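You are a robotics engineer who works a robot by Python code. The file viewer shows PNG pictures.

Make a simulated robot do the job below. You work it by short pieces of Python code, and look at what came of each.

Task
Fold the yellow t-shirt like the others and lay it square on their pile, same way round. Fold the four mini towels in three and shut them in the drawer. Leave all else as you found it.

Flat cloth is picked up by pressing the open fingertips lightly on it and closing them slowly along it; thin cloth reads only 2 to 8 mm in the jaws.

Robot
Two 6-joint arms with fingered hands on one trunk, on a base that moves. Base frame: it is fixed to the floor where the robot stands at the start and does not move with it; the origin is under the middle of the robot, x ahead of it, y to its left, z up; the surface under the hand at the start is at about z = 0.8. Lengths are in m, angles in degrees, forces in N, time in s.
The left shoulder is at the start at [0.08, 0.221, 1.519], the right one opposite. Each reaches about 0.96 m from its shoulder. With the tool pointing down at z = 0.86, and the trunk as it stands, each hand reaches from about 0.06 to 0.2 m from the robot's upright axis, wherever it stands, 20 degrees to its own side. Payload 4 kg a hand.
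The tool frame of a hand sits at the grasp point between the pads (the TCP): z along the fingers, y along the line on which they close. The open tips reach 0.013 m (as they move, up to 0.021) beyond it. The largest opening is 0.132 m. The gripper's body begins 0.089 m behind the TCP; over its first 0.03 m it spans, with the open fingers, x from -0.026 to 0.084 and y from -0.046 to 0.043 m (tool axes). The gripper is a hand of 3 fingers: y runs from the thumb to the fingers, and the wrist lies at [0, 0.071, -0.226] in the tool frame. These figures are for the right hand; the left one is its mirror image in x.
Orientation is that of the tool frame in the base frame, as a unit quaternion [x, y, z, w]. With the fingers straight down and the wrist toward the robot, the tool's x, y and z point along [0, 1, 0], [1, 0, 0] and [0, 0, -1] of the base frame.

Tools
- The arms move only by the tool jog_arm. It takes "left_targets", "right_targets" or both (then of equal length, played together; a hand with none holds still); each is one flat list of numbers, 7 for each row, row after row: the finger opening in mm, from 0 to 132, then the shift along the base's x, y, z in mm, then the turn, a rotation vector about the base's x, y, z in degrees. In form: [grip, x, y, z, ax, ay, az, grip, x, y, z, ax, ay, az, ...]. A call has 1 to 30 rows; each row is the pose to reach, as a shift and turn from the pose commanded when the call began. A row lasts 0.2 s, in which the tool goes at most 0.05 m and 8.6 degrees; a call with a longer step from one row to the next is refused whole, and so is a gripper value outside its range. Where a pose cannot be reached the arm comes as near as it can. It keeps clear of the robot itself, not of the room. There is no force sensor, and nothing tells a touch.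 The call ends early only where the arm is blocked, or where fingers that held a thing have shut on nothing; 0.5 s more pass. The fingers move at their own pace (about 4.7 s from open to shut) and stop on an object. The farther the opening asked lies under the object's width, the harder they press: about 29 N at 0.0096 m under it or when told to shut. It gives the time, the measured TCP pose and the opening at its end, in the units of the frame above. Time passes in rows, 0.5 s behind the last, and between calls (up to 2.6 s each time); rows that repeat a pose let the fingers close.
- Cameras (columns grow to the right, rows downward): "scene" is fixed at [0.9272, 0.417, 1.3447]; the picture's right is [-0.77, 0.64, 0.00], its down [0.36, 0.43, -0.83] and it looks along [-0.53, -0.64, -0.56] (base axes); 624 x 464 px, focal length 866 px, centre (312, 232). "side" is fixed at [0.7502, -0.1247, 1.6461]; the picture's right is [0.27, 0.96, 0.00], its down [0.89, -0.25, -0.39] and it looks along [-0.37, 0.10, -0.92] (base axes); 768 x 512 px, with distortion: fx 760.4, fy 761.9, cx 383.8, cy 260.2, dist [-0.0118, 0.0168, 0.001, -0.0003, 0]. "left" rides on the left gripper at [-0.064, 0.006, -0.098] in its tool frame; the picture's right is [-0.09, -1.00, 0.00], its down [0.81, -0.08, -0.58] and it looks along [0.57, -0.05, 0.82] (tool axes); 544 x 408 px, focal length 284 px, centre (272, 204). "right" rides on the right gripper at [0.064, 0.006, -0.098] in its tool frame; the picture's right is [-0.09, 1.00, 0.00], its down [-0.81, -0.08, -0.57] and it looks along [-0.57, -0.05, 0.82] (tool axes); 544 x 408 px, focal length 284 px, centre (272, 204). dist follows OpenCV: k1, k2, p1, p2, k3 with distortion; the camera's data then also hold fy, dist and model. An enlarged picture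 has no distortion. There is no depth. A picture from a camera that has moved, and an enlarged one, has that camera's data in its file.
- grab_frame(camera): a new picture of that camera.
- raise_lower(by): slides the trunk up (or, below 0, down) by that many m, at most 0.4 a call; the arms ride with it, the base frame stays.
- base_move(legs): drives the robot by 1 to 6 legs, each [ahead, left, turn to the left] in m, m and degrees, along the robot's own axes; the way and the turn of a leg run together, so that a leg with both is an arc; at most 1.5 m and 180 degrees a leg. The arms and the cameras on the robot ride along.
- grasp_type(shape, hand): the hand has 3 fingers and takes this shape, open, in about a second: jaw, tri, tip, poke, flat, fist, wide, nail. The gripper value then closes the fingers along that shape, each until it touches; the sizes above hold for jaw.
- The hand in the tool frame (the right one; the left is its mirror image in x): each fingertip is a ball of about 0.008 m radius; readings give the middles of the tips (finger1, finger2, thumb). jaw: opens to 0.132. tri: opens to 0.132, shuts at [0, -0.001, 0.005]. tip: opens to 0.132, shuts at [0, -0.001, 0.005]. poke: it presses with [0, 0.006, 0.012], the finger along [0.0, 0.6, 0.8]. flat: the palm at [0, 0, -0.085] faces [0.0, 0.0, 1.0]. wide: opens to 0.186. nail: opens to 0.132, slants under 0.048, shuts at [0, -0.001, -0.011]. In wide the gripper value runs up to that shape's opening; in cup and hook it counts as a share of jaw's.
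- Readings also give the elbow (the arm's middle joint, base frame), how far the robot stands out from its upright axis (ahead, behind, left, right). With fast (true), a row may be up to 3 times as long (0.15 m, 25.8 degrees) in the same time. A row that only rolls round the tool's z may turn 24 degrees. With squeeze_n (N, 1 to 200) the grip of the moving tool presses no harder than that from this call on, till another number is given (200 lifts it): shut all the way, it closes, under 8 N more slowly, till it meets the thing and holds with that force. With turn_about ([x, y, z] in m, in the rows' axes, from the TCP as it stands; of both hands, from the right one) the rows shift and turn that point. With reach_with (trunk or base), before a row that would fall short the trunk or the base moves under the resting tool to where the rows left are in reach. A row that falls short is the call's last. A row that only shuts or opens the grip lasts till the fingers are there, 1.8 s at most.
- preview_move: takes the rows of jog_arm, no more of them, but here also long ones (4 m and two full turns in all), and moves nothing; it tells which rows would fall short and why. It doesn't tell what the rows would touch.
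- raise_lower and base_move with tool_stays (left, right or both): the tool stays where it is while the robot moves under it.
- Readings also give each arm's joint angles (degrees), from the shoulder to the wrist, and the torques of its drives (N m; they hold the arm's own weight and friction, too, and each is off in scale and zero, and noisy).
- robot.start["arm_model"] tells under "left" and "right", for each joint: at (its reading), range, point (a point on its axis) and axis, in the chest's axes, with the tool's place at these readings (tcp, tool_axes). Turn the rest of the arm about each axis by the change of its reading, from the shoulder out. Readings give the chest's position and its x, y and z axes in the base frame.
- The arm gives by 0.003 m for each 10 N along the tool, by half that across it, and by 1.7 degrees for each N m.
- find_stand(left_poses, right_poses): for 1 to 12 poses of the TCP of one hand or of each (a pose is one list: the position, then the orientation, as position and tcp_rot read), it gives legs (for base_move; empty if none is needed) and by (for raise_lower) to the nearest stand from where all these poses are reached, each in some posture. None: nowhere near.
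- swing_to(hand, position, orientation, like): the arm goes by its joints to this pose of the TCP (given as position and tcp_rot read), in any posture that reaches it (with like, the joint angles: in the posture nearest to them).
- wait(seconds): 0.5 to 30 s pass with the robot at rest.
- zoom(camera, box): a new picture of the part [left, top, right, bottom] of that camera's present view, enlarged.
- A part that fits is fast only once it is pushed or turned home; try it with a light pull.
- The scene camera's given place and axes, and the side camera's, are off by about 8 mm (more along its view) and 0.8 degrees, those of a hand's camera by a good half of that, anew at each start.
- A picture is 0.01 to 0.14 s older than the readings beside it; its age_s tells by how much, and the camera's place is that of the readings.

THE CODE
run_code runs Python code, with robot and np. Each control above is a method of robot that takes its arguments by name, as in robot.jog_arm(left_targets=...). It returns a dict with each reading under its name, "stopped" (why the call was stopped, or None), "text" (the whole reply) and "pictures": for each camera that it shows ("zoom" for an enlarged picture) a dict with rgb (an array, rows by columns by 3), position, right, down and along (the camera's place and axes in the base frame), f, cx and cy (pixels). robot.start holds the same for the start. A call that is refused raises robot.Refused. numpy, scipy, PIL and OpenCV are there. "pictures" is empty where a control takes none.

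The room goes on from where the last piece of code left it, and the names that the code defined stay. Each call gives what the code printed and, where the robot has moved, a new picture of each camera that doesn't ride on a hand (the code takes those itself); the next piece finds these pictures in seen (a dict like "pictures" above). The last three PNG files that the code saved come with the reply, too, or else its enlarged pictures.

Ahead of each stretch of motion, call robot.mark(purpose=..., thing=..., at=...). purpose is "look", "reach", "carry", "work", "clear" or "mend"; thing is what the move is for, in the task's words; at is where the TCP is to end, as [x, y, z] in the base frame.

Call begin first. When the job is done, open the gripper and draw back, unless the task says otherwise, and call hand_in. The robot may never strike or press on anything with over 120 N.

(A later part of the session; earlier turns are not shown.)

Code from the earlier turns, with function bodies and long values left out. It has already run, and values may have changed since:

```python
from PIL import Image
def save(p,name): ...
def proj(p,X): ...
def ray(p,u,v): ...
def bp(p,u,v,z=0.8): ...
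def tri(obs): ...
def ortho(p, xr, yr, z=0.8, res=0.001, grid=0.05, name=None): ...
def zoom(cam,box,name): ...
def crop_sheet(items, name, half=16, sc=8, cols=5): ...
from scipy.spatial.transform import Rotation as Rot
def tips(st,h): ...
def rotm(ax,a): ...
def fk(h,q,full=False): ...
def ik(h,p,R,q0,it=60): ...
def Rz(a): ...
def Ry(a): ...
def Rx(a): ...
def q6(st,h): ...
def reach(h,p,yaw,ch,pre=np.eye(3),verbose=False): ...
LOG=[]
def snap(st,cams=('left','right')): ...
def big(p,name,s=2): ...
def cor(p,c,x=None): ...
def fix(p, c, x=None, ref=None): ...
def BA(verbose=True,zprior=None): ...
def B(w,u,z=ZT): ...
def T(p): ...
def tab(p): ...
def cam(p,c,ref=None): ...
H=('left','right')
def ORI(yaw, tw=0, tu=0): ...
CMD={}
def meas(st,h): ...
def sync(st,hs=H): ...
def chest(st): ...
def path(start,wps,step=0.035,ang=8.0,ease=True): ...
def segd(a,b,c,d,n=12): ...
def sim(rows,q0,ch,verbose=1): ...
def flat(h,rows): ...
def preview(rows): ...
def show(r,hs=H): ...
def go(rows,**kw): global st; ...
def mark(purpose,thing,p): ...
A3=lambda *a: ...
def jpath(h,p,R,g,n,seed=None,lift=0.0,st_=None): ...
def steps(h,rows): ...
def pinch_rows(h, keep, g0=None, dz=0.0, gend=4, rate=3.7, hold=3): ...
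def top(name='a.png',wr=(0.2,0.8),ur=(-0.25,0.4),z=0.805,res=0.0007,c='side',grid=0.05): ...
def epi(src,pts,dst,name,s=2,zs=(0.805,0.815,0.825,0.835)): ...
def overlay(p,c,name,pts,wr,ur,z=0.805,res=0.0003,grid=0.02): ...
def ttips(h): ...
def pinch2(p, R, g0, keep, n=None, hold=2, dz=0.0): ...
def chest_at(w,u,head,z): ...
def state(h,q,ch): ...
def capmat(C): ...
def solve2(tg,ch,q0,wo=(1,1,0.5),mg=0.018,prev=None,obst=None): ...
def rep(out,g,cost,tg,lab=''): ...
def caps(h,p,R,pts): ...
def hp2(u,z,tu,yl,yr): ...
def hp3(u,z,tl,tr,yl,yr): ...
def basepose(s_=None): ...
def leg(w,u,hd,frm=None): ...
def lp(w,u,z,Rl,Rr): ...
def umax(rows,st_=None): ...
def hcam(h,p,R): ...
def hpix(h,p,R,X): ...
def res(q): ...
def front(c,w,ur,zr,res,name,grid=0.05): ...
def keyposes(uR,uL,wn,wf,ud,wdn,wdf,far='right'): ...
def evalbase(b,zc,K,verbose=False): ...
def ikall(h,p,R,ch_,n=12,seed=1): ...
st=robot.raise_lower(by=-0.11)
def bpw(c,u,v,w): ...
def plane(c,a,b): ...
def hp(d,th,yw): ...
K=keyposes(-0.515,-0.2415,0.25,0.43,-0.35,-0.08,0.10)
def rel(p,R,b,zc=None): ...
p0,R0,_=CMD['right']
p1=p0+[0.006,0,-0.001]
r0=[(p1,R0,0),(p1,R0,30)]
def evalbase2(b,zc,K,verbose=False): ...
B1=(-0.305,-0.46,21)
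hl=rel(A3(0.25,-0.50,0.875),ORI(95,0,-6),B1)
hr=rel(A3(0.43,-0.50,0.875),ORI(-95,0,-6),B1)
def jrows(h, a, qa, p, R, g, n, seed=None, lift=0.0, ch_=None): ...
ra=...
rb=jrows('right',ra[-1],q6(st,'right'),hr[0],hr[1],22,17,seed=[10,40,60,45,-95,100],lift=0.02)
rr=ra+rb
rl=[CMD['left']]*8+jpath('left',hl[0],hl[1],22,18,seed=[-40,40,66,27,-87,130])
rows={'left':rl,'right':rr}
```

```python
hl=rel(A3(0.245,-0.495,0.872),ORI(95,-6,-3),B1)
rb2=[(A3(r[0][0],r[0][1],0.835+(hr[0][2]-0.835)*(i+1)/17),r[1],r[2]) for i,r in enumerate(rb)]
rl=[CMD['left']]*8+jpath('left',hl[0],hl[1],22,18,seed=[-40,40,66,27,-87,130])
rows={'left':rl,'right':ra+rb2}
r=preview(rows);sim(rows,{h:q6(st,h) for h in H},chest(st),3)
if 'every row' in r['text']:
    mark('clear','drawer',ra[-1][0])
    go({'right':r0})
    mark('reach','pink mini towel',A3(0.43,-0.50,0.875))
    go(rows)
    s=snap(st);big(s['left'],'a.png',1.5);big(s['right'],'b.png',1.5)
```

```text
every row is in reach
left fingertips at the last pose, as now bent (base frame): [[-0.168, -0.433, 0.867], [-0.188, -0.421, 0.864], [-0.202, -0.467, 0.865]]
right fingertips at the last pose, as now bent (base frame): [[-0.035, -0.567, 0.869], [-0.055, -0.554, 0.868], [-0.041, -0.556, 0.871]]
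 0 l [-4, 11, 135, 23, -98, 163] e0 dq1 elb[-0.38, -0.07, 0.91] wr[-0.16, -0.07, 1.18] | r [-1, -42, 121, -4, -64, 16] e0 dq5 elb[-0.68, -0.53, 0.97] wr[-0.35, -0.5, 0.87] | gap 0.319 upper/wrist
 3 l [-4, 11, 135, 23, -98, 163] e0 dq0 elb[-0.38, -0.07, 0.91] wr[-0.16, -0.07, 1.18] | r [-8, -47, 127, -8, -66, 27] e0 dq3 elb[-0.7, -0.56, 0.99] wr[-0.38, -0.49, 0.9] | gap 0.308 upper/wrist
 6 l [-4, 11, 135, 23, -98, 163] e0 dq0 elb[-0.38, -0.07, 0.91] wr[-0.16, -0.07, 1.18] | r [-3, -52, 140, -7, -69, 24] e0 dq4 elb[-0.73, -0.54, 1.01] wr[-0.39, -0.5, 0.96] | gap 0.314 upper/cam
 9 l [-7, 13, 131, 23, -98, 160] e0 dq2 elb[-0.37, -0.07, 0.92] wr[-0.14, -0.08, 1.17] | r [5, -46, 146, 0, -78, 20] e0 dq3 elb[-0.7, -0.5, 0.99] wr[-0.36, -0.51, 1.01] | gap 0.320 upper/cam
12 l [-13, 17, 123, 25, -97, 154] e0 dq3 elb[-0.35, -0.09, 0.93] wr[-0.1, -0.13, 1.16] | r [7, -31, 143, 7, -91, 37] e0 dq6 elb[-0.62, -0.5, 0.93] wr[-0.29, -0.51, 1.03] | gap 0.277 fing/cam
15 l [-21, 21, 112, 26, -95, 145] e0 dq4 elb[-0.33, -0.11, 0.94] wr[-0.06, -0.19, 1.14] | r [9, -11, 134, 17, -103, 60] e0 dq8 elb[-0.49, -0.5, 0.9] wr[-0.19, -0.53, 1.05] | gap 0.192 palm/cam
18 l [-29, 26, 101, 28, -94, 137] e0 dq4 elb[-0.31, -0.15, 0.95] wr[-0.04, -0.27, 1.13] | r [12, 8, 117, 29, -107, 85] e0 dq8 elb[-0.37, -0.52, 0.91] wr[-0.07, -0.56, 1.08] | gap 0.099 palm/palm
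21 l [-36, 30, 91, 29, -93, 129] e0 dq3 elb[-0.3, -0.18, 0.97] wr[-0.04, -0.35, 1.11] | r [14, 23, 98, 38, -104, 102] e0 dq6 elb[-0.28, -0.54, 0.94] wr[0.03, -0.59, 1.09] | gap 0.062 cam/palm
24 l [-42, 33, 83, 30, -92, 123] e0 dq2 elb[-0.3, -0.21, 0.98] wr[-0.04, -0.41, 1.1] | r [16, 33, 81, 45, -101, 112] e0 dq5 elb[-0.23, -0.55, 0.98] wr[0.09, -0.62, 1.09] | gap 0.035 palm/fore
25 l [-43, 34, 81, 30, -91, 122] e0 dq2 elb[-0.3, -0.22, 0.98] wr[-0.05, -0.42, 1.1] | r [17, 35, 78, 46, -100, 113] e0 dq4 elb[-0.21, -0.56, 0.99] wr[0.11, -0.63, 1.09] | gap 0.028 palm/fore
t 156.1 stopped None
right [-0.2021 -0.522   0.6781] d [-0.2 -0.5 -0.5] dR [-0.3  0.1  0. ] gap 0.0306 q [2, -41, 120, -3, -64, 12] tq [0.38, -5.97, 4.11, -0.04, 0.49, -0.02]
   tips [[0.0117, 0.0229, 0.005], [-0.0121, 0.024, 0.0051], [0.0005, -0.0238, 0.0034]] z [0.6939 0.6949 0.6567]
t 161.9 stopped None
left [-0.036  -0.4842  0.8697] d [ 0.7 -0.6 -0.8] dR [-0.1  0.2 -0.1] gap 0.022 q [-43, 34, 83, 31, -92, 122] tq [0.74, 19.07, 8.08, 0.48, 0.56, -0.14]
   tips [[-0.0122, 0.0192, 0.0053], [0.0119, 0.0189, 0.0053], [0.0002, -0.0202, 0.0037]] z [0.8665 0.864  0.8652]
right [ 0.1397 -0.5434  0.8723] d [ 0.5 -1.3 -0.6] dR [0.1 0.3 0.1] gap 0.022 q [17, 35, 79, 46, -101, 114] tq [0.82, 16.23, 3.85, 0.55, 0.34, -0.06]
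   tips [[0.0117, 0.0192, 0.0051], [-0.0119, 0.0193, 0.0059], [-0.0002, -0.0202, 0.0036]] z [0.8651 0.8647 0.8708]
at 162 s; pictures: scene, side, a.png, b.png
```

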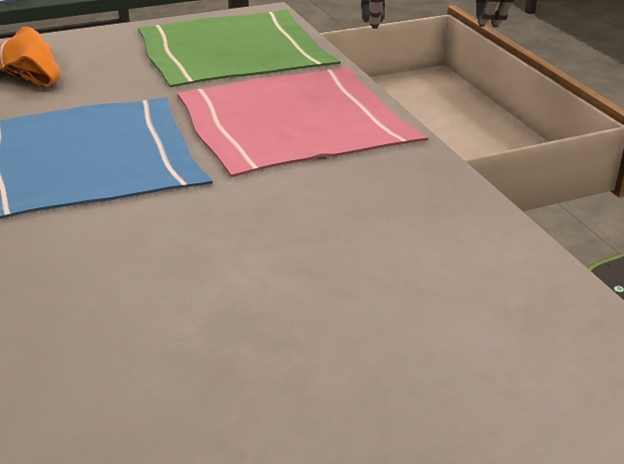

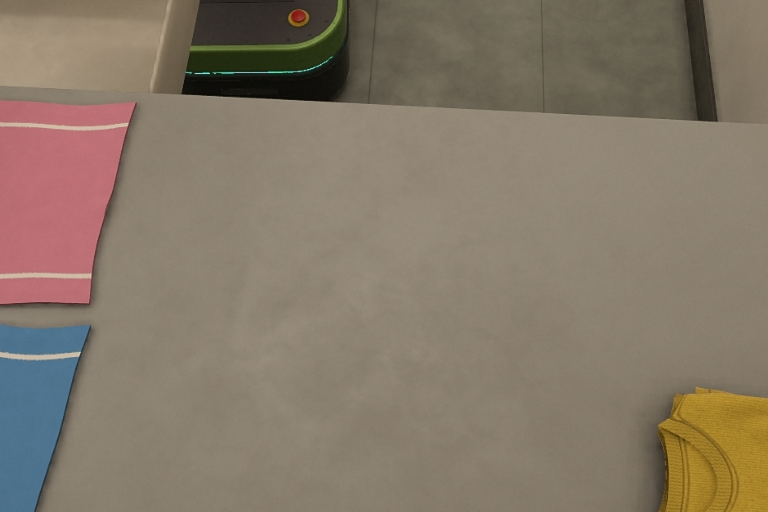

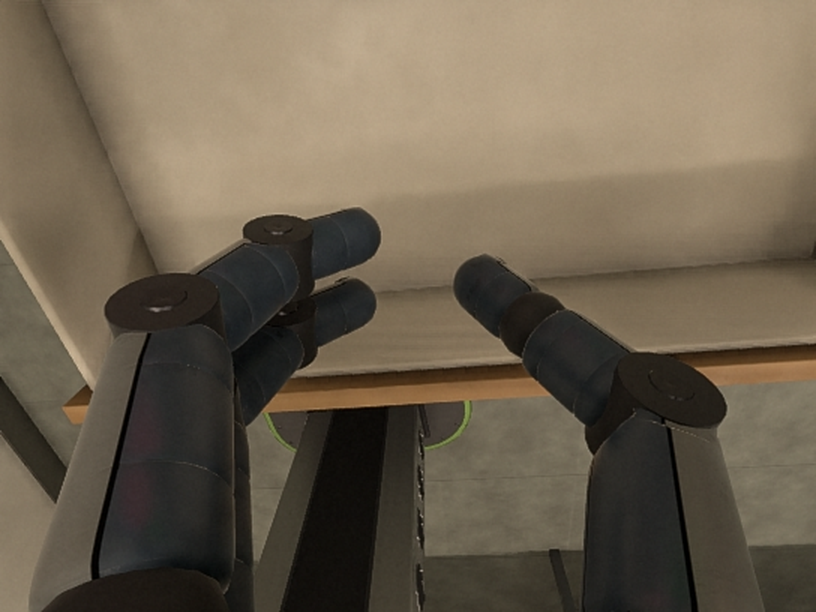

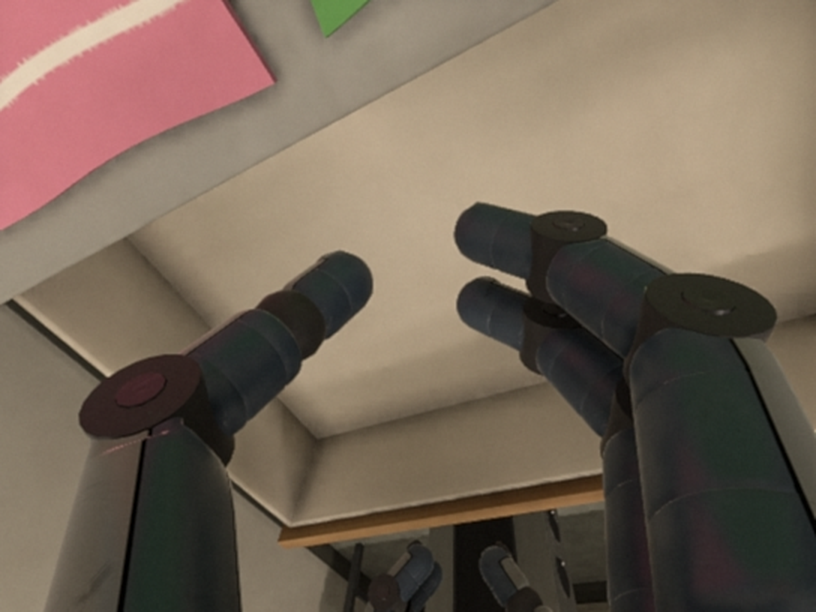

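```python
S_dr=s
st=robot.base_move(legs=[leg(*B1)]);print(st['stopped'],basepose());sync(st);show(st)
s=snap(st);big(s['left'],'a.png',1.5);big(s['right'],'b.png',1.5)
def two(s,wr,ur,z=0.805,res=0.0005,name='c.png',grid=0.02,extra=()):
    ims=[ortho(cam(s[h],h),wr,ur,z=z,res=res,grid=grid) for h in H]+[ortho(c_,wr,ur,z=z,res=res,grid=grid) for c_ in extra]
    im=Image.new('RGB',(ims[0].width*len(ims),ims[0].height))
    for i,a in enumerate(ims):im.paste(a,(i*a.width,0))
    im.save(name)
two(s,(0.17,0.53),(-0.62,-0.36))
```

```text
None (np.float64(-0.30341246006174943), np.float64(-0.45885994494973875), 21.6)
t 164.0 stopped None
left [ 0.2431 -0.4825  0.8711] d [0. 0. 0.] dR [0. 0. 0.] gap 0.022 q [-43, 33, 83, 31, -92, 122] tq [0.58, 20.09, 7.6, 0.34, 0.56, -0.19]
   tips [[-0.0122, 0.0192, 0.0053], [0.0119, 0.0189, 0.0053], [0.0002, -0.0202, 0.0037]] z [0.8678 0.8653 0.8667]
right [ 0.4284 -0.486   0.8738] d [0. 0. 0.] dR [0. 0. 0.] gap 0.022 q [17, 35, 79, 46, -101, 114] tq [1.14, 16.37, 3.56, 0.53, 0.38, -0.09]
   tips [[0.0117, 0.0192, 0.0051], [-0.0119, 0.0193, 0.0059], [-0.0002, -0.0202, 0.0036]] z [0.8666 0.8661 0.8723]
at 164 s; pictures: scene, side, a.png, b.png, c.png
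```

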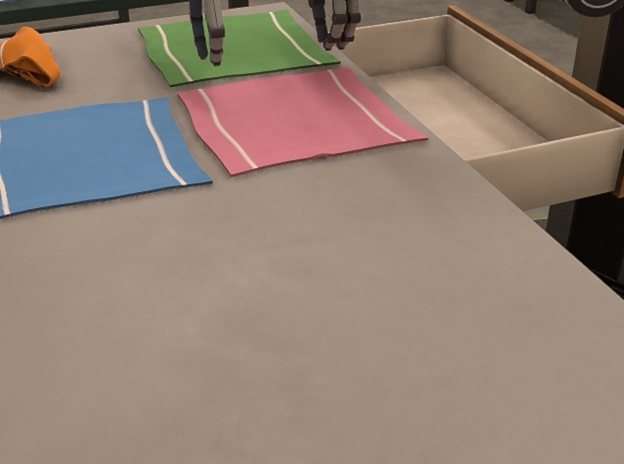

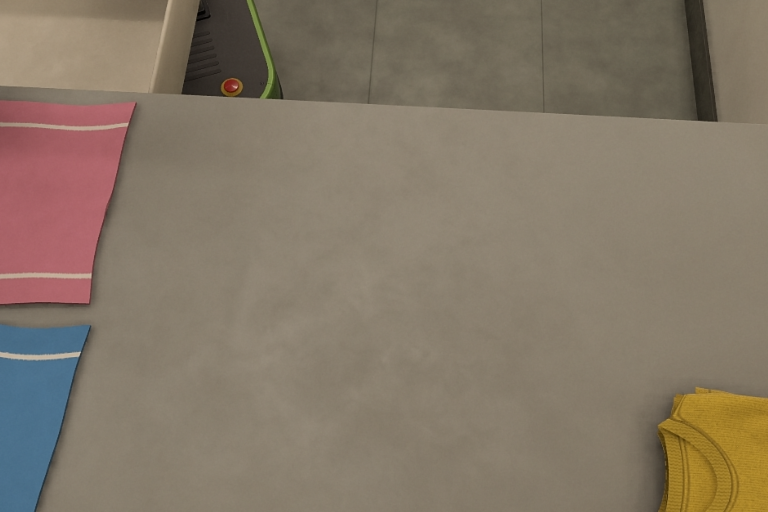

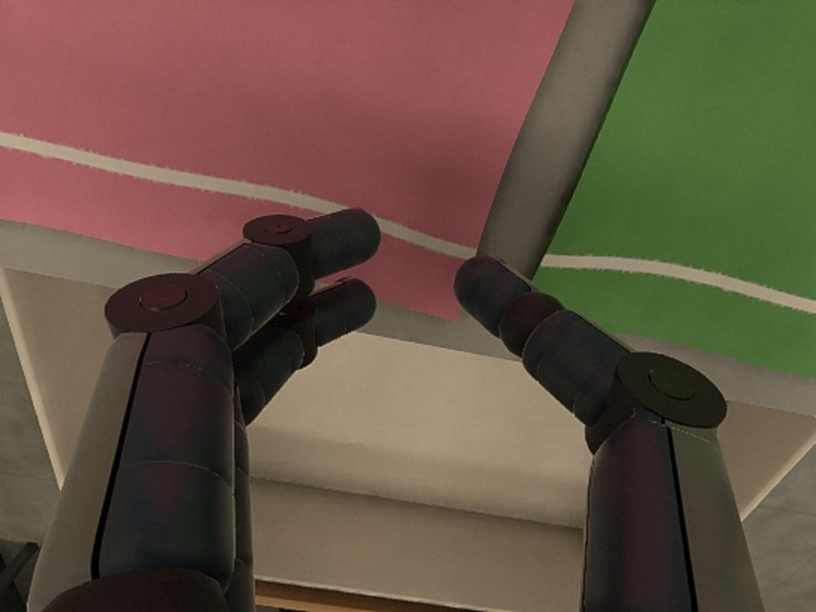

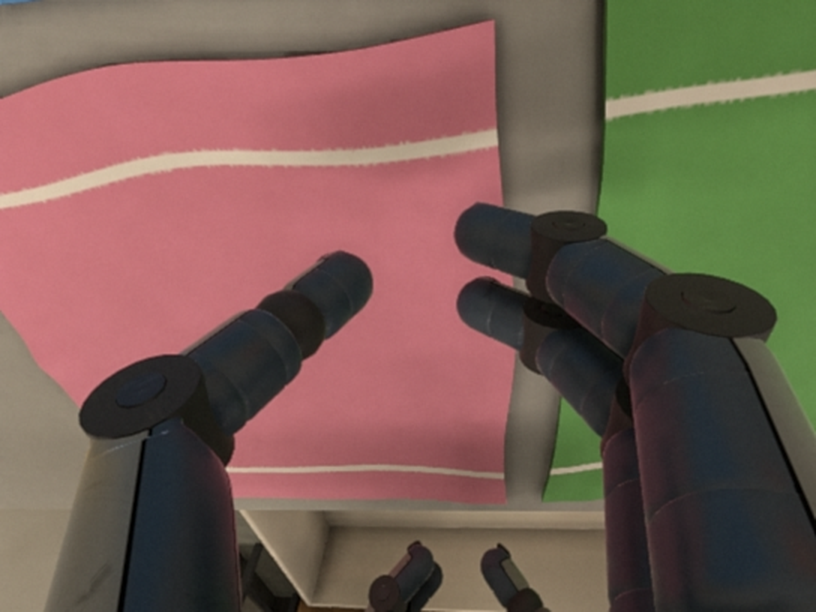

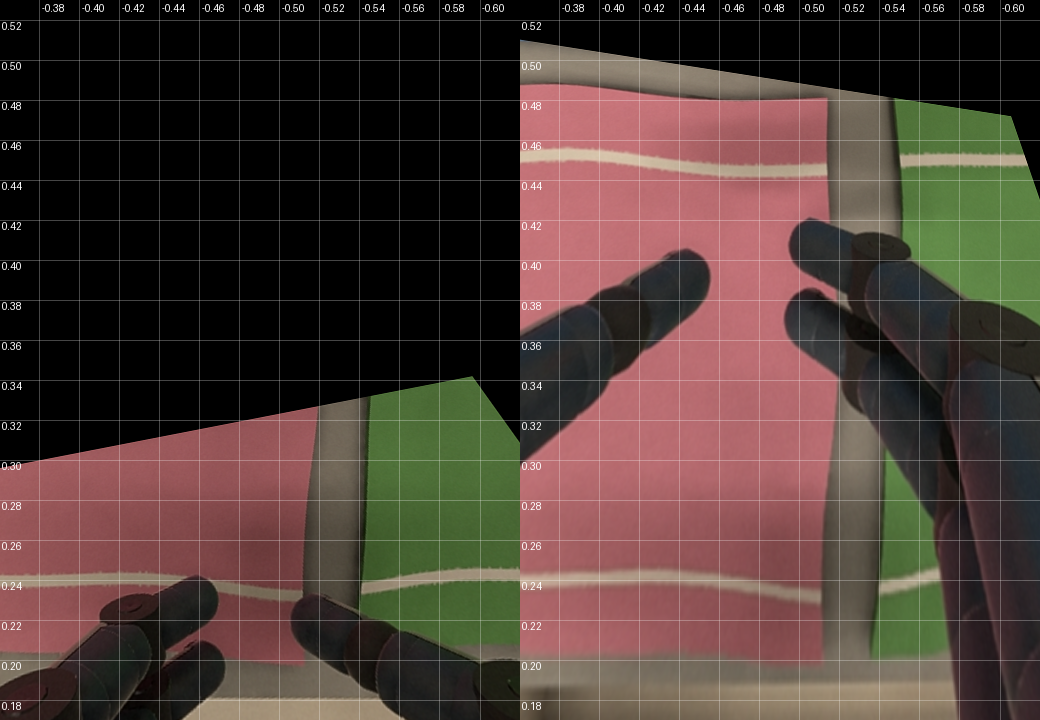

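```python
YAW={'left':92,'right':-92};TW={'left':-2,'right':0}
def outer_is_thumb(h,side): return (h=='left')==(side<0)   # side -1: right edge, +1: left edge
def pinch_pose(h,side,w,ue,z=0.8128,g=22,out=0.0085,yaw=None):
    tu=side*(7 if outer_is_thumb(h,side) else 4)
    R=ORI(YAW[h] if yaw is None else yaw,TW[h],tu)
    u=ue+side*(out-(g/2000+0.0085))
    return A3(w,u,z)-R[:,2]*0.0045*[1,1,0],R,g
def pinch_rows(h,side,p,R,g,dz=0.0): return pinch2(p,R,g,+1 if outer_is_thumb(h,side) else -1,dz=dz)
E={'left':(0.25,-0.5125),'right':(0.43,-0.5148)}
PP={h:pinch_pose(h,-1,*E[h]) for h in H}
rows={h:path(CMD[h],[(PP[h][0]+[0,0,0.014],PP[h][1],22,4),(PP[h][0],PP[h][1],22,3)]) for h in H}
r=preview(rows);sim(rows,{h:q6(st,h) for h in H},chest(st),6)
if 'every row' in r['text']:
    mark('reach','pink mini towel',PP['right'][0]);go(rows)
    s=snap(st);big(s['left'],'a.png',1.5);big(s['right'],'b.png',1.5)
    z=robot.zoom(camera='scene',box=[150,20,400,206])['pictures']['zoom'];big(z,'c.png',1.7)
```

```text
every row is in reach
left fingertips at the last pose, as now bent (base frame): [[0.093, -0.542, 0.81], [0.071, -0.535, 0.809], [0.071, -0.575, 0.805]]
right fingertips at the last pose, as now bent (base frame): [[0.25, -0.638, 0.805], [0.228, -0.629, 0.804], [0.253, -0.597, 0.809]]
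 0 l [-43, 35, 77, 30, -90, 121] e0 dq5 elb[-0.09, -0.31, 0.99] wr[0.22, -0.43, 1.09] | r [17, 35, 76, 46, -99, 111] e0 dq3 elb[0.09, -0.61, 0.99] wr[0.42, -0.58, 1.08] | gap 0.027 palm/fore
 6 l [-45, 38, 65, 29, -86, 117] e0 dq0 elb[-0.07, -0.32, 1.0] wr[0.24, -0.46, 1.05] | r [18, 34, 71, 44, -96, 104] e0 dq0 elb[0.09, -0.61, 0.98] wr[0.43, -0.59, 1.03] | gap 0.026 flange/fore
t 166.0 stopped None
left [ 0.2522 -0.5045  0.8162] d [ 2.4 -2.5  3.4] dR [-0.3 -0.1  0.3] gap 0.0223 q [-45, 38, 66, 29, -87, 118] tq [1.06, 15.84, 4.15, -0.13, -0.18, -0.11]
   tips [[-0.0122, 0.0192, 0.0053], [0.0119, 0.0189, 0.0053], [-0.0002, -0.0188, 0.0034]] z [0.8136 0.8126 0.8107]
right [ 0.4324 -0.5057  0.816 ] d [ 2.4 -1.6  3.2] dR [0.  0.1 0.1] gap 0.0223 q [18, 34, 72, 44, -97, 105] tq [0.15, 11.49, 1.41, -0.01, 0.38, -0.17]
   tips [[0.0117, 0.0192, 0.0051], [-0.0123, 0.019, 0.0047], [-0.0002, -0.0202, 0.0036]] z [0.8095 0.81   0.8138]
at 166 s; pictures: scene, side, a.png, b.png, c.png
```

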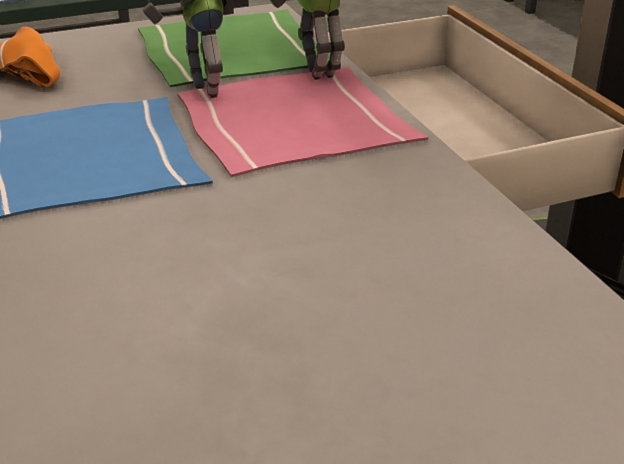

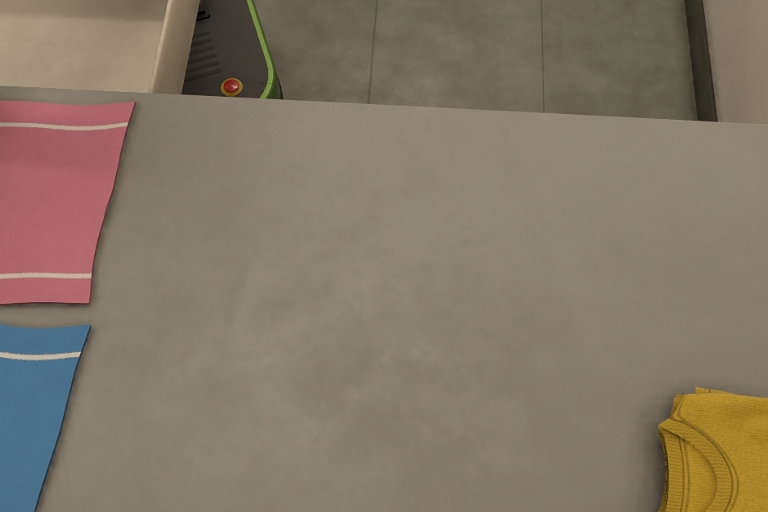

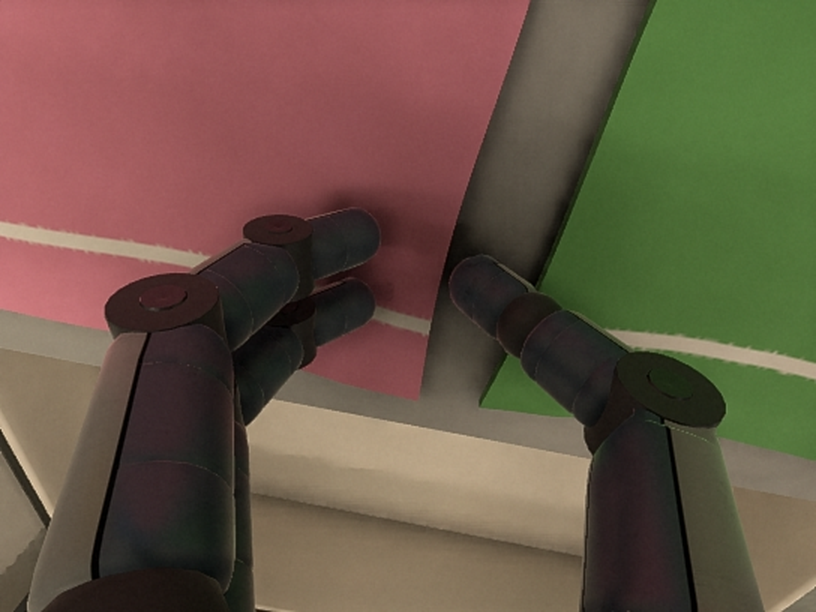

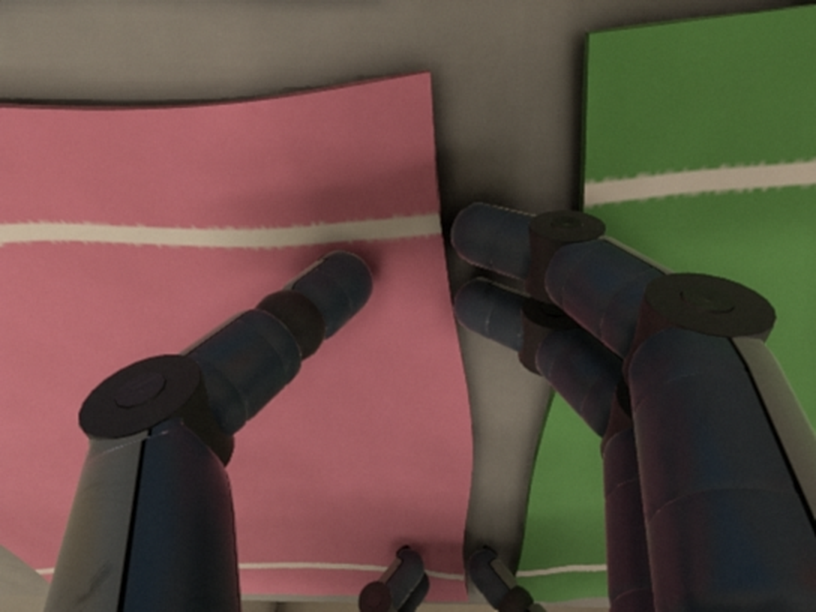

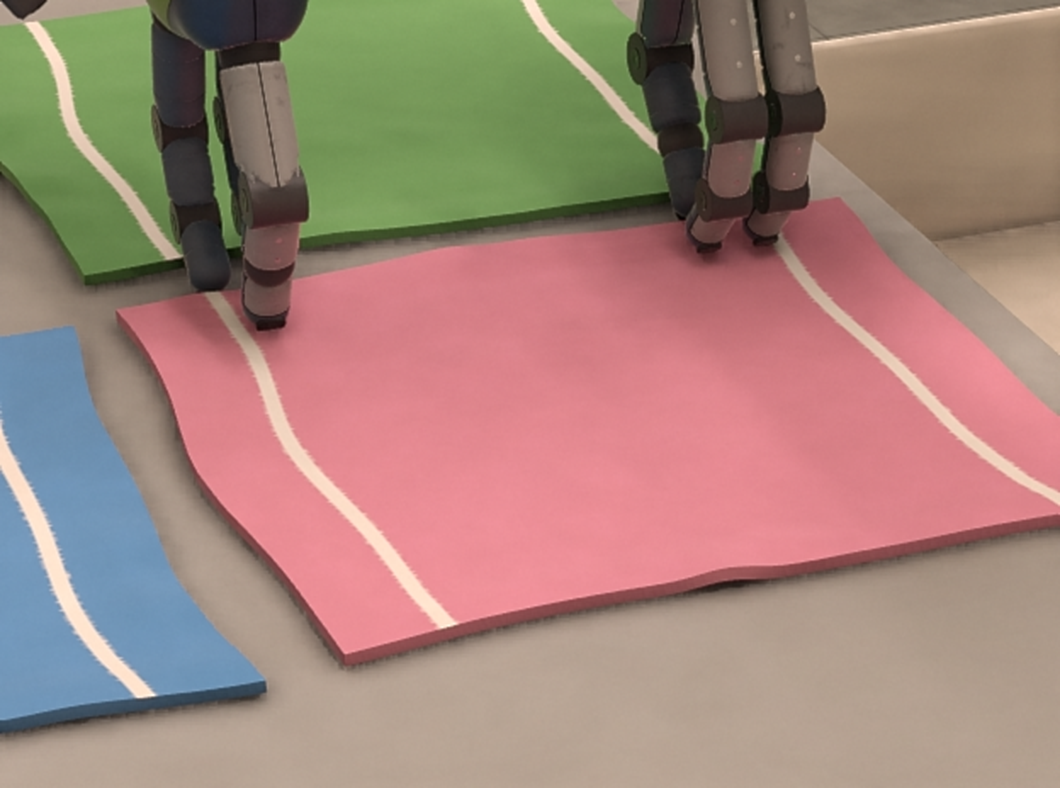

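```python
ps=robot.grab_frame(camera='scene')['pictures']['scene'];zs=cam(z,'scene',ref=ps);cr=cam(s['right'],'right');cl=cam(s['left'],'left')
print(tri([(zs,118/1.7,311/1.7),(cr,430/1.5,73/1.5)]),tri([(zs,839/1.7,198/1.7),(cl,418/1.5,399/1.5)]),tri([(zs,85/1.7,276/1.7),(cr,588/1.5,33/1.5)]))
z2=robot.zoom(camera='scene',box=[185,60,255,112])['pictures']['zoom'];z3=robot.zoom(camera='scene',box=[285,42,355,94])['pictures']['zoom']
Image.fromarray(np.hstack([z2['rgb'],z3['rgb']])).save('a.png')
for i in range(3,12):
    l=LOG[i]['st'];print(l['time'],[(tips(l,h)[:,2].round(4).tolist(),l[h+'_finger_gap']) for h in H])
```

```text
(array([ 0.48087157, -0.51373545,  0.80423684]), [array([ 0.2, -0. ]), array([ 0. , -0.2])]) (array([ 0.1990155 , -0.5127386 ,  0.80523048]), [array([ 0.6, -0.6]), array([ 0.1, -0.8])]) (array([ 0.48474474, -0.54677324,  0.80489587]), [array([ 0.3, -0. ]), array([ 0.1, -0.4])])
9.6 [([0.8326, 0.8339, 0.8338], 0.027), ([0.8323, 0.8325, 0.8341], 0.0252)]
11.2 [([0.8102, 0.8115, 0.8116], 0.0266), ([0.8109, 0.8103, 0.8117], 0.0266)]
13.7 [([0.81, 0.8106, 0.8134], 0.0076), ([0.8099, 0.8104, 0.8139], 0.0086)]
17.6 [([0.8382, 0.8439, 0.8381], 0.0068), ([0.8301, 0.8342, 0.8286], 0.0083)]
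19.5 [([0.8257, 0.8323, 0.8249], 0.0068), ([0.8245, 0.8294, 0.822], 0.0079)]
22.4 [([0.8554, 0.8566, 0.8513], 0.0274), ([0.8559, 0.8572, 0.8515], 0.0281)]
24.3 [([0.8213, 0.8225, 0.8232], 0.0313), ([0.8127, 0.8094, 0.8308], 0.0299)]
27.0 [([0.8243, 0.825, 0.8275], 0.0079), ([0.8212, 0.8191, 0.8277], 0.0083)]
30.7 [([0.9092, 0.9076, 0.913], 0.0079), ([0.8306, 0.8282, 0.8369], 0.0083)]
at 166 s; pictures: a.png
```

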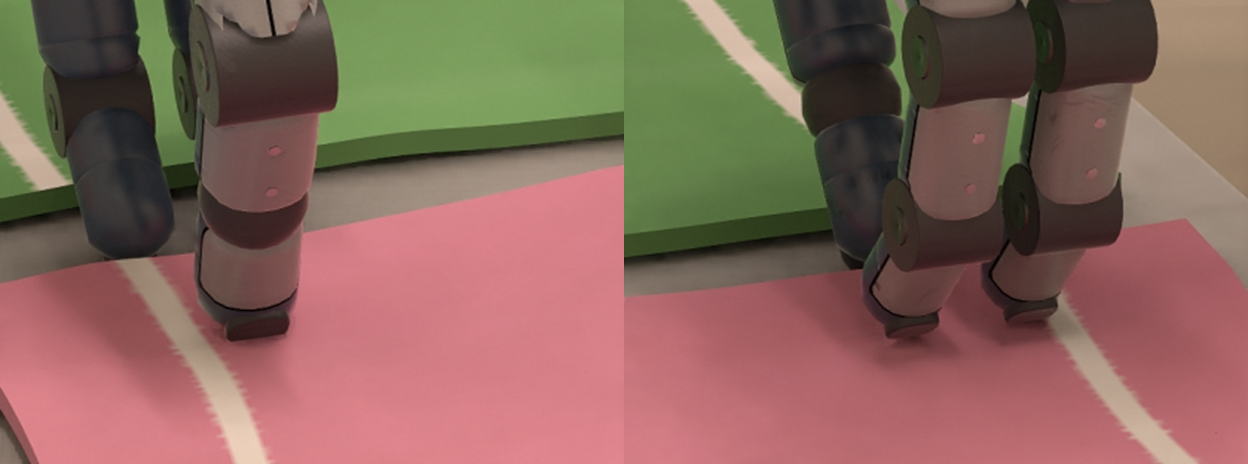

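```python
def close_rows(h,side,lev=2.0,dz=0.0,g=None):
    p,R,g0=CMD[h];R2=Rot.from_rotvec(np.radians([side*lev,0,0])).as_matrix()@R
    return [(p,R2,g0)]+pinch_rows(h,side,p,R2,g0,dz)
rows={h:close_rows(h,-1) for h in H};print(rows['left'][0][1][:,2])
mark('work','pink mini towel',rows['right'][-1][0]);go(rows)
s=snap(st);big(s['left'],'a.png',1.5);big(s['right'],'b.png',1.5)
z=robot.zoom(camera='scene',box=[150,20,400,206])['pictures']['zoom'];big(z,'c.png',1.7)
```

```text
[ 0.03481273  0.08715219 -0.99558655]
t 168.3 stopped None
left [ 0.2527 -0.4922  0.8142] d [ 3.3 -2.2  1.4] dR [-0.1 -0.1 -0.2] gap 0.0101 q [-44, 36, 69, 31, -88, 116] tq [0.77, 15.9, 5.74, 0.07, -0.31, 0.02]
   tips [[-0.0117, 0.0057, 0.0023], [0.0118, 0.0055, 0.0016], [-0.0004, -0.0046, -0.0011]] z [0.8129 0.8126 0.8149]
right [ 0.4325 -0.4902  0.8127] d [ 2.  -1.  -0.1] dR [0.2 0.2 0.1] gap 0.0148 q [16, 34, 72, 42, -96, 106] tq [0.02, 15.07, 3.55, 0.47, 0.46, -0.08]
   tips [[0.0118, 0.0095, 0.0035], [-0.0118, 0.0088, 0.0032], [0.0004, -0.0071, -0.0021]] z [0.8088 0.8092 0.8151]
at 168 s; pictures: scene, side, a.png, b.png, c.png
```

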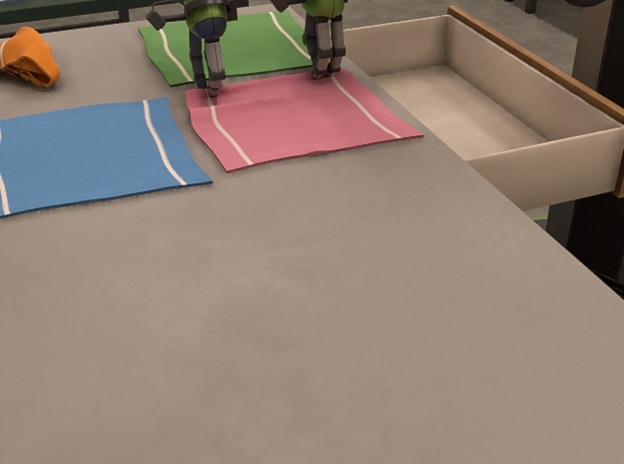

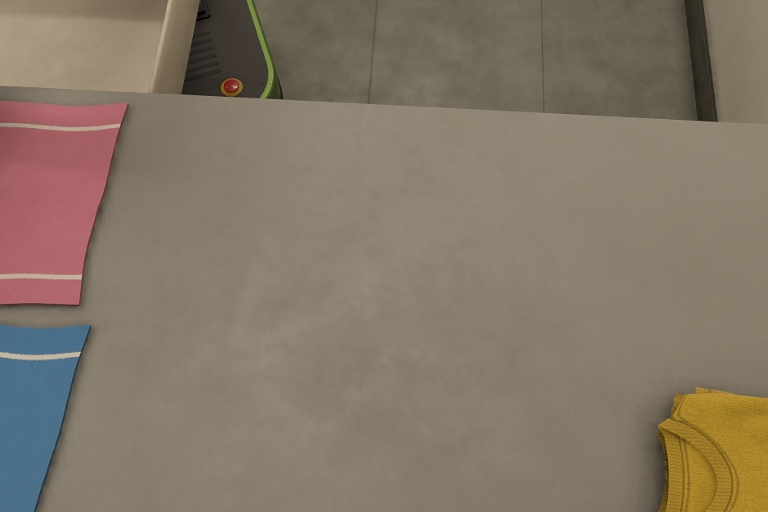

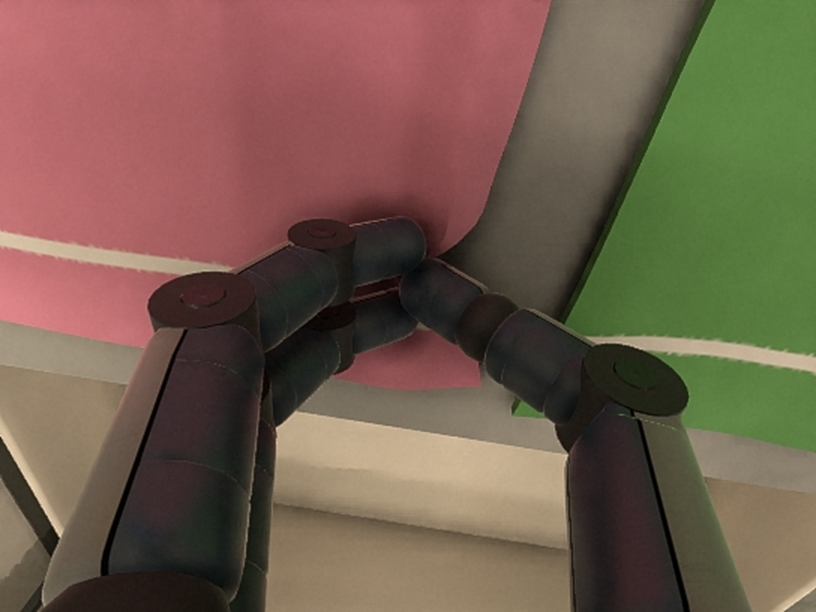

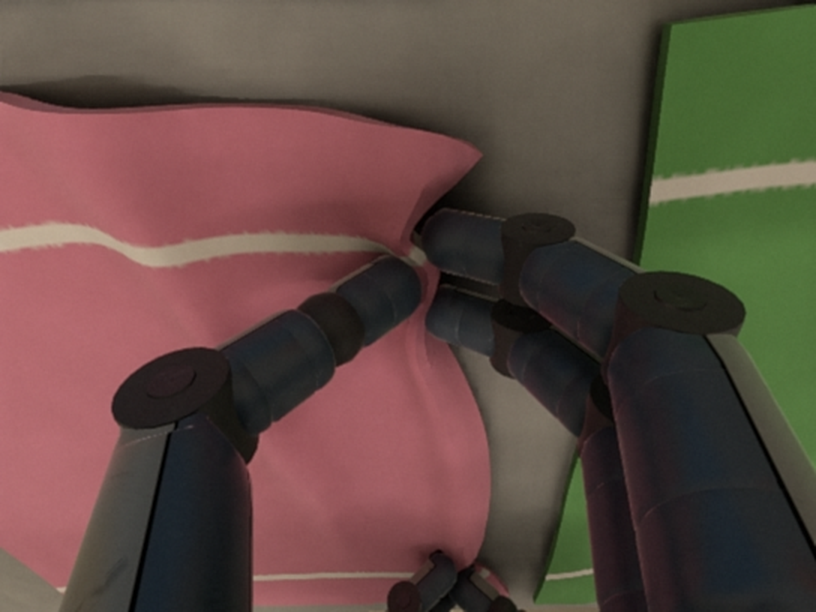

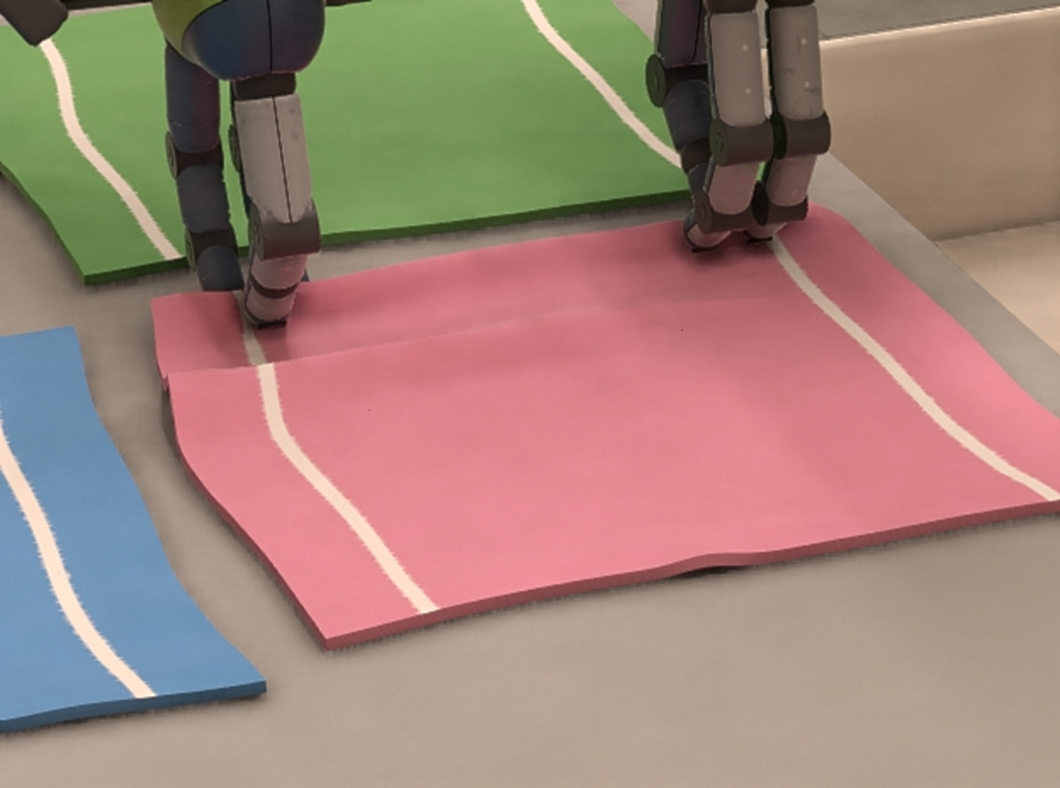

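```python
def zsheet(items,name,cols=2,gamma=0.75):
    ims=[]
    for c_,box in items:
        a=robot.zoom(camera=c_,box=box)['pictures']['zoom']['rgb'];ims.append(np.array(Image.fromarray(np.clip(255*(a/255.)**gamma,0,255).astype(np.uint8)).resize((600,450),Image.LANCZOS)))
    while len(ims)%cols:ims.append(ims[0]*0)
    Image.fromarray(np.vstack([np.hstack(ims[i:i+cols]) for i in range(0,len(ims),cols)])).save(name)
zsheet([('left',[220,135,340,225]),('right',[220,120,340,210]),('scene',[285,45,355,97]),('right',[255,340,345,408])],'a.png')
```

```text
at 168 s; pictures: a.png
```

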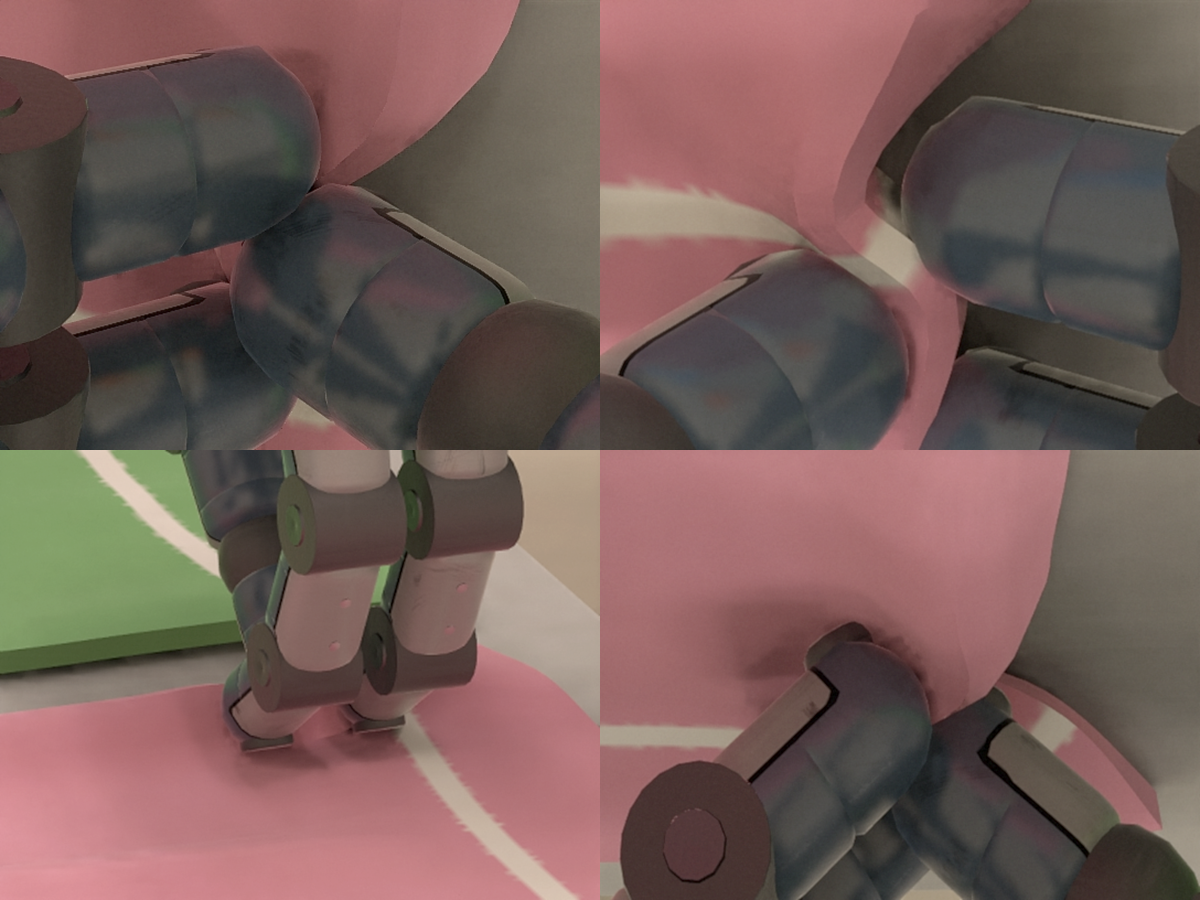

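```python
def fpose(h,w,u,z,tu,g=0,yaw=None): return (A3(w,u,z),ORI(YAW[h] if yaw is None else yaw,TW[h],tu),g)
Wp={h:CMD[h][0][0] for h in H}
rows={h:path(CMD[h],[fpose(h,Wp[h],-0.485,0.832,0)+(3,),fpose(h,Wp[h],-0.468,0.856,8)+(3,)]) for h in H}
r=preview(rows)
if 'every row' in r['text']:
    go(rows)
    s=snap(st);big(s['left'],'a.png',1.5);big(s['right'],'b.png',1.5)
    z=robot.zoom(camera='scene',box=[150,0,430,208])['pictures']['zoom'];big(z,'c.png',1.7)
```

```text
every row is in reach
left fingertips at the last pose, as now bent (base frame): [[0.1, -0.522, 0.853], [0.077, -0.516, 0.852], [0.086, -0.528, 0.857]]
right fingertips at the last pose, as now bent (base frame): [[0.265, -0.596, 0.853], [0.243, -0.587, 0.853], [0.26, -0.576, 0.855]]
t 170.1 stopped None
left [ 0.2519 -0.4693  0.8553] d [ 2.5 -1.3 -0.7] dR [0.2 0.  0.2] gap 0.0054 q [-37, 33, 78, 44, -91, 116] tq [0.4, 19.33, 7.5, 0.75, -0.03, 0.04]
   tips [[-0.0119, 0.0019, 0.0022], [0.012, 0.0032, 0.0023], [0.0002, -0.0012, -0.0021]] z [0.8532 0.8522 0.8575]
right [ 0.4327 -0.469   0.8548] d [ 2.2 -1.  -1.2] dR [0.1 0.2 0.1] gap 0.014 q [10, 37, 75, 32, -101, 113] tq [0.33, 17.66, 3.87, 0.23, 0.61, -0.12]
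   tips [[0.0118, 0.0095, 0.0035], [-0.0118, 0.0088, 0.0032], [0.0004, -0.0071, -0.0021]] z [0.8527 0.8528 0.8559]
at 170 s; pictures: scene, side, a.png, b.png, c.png
```

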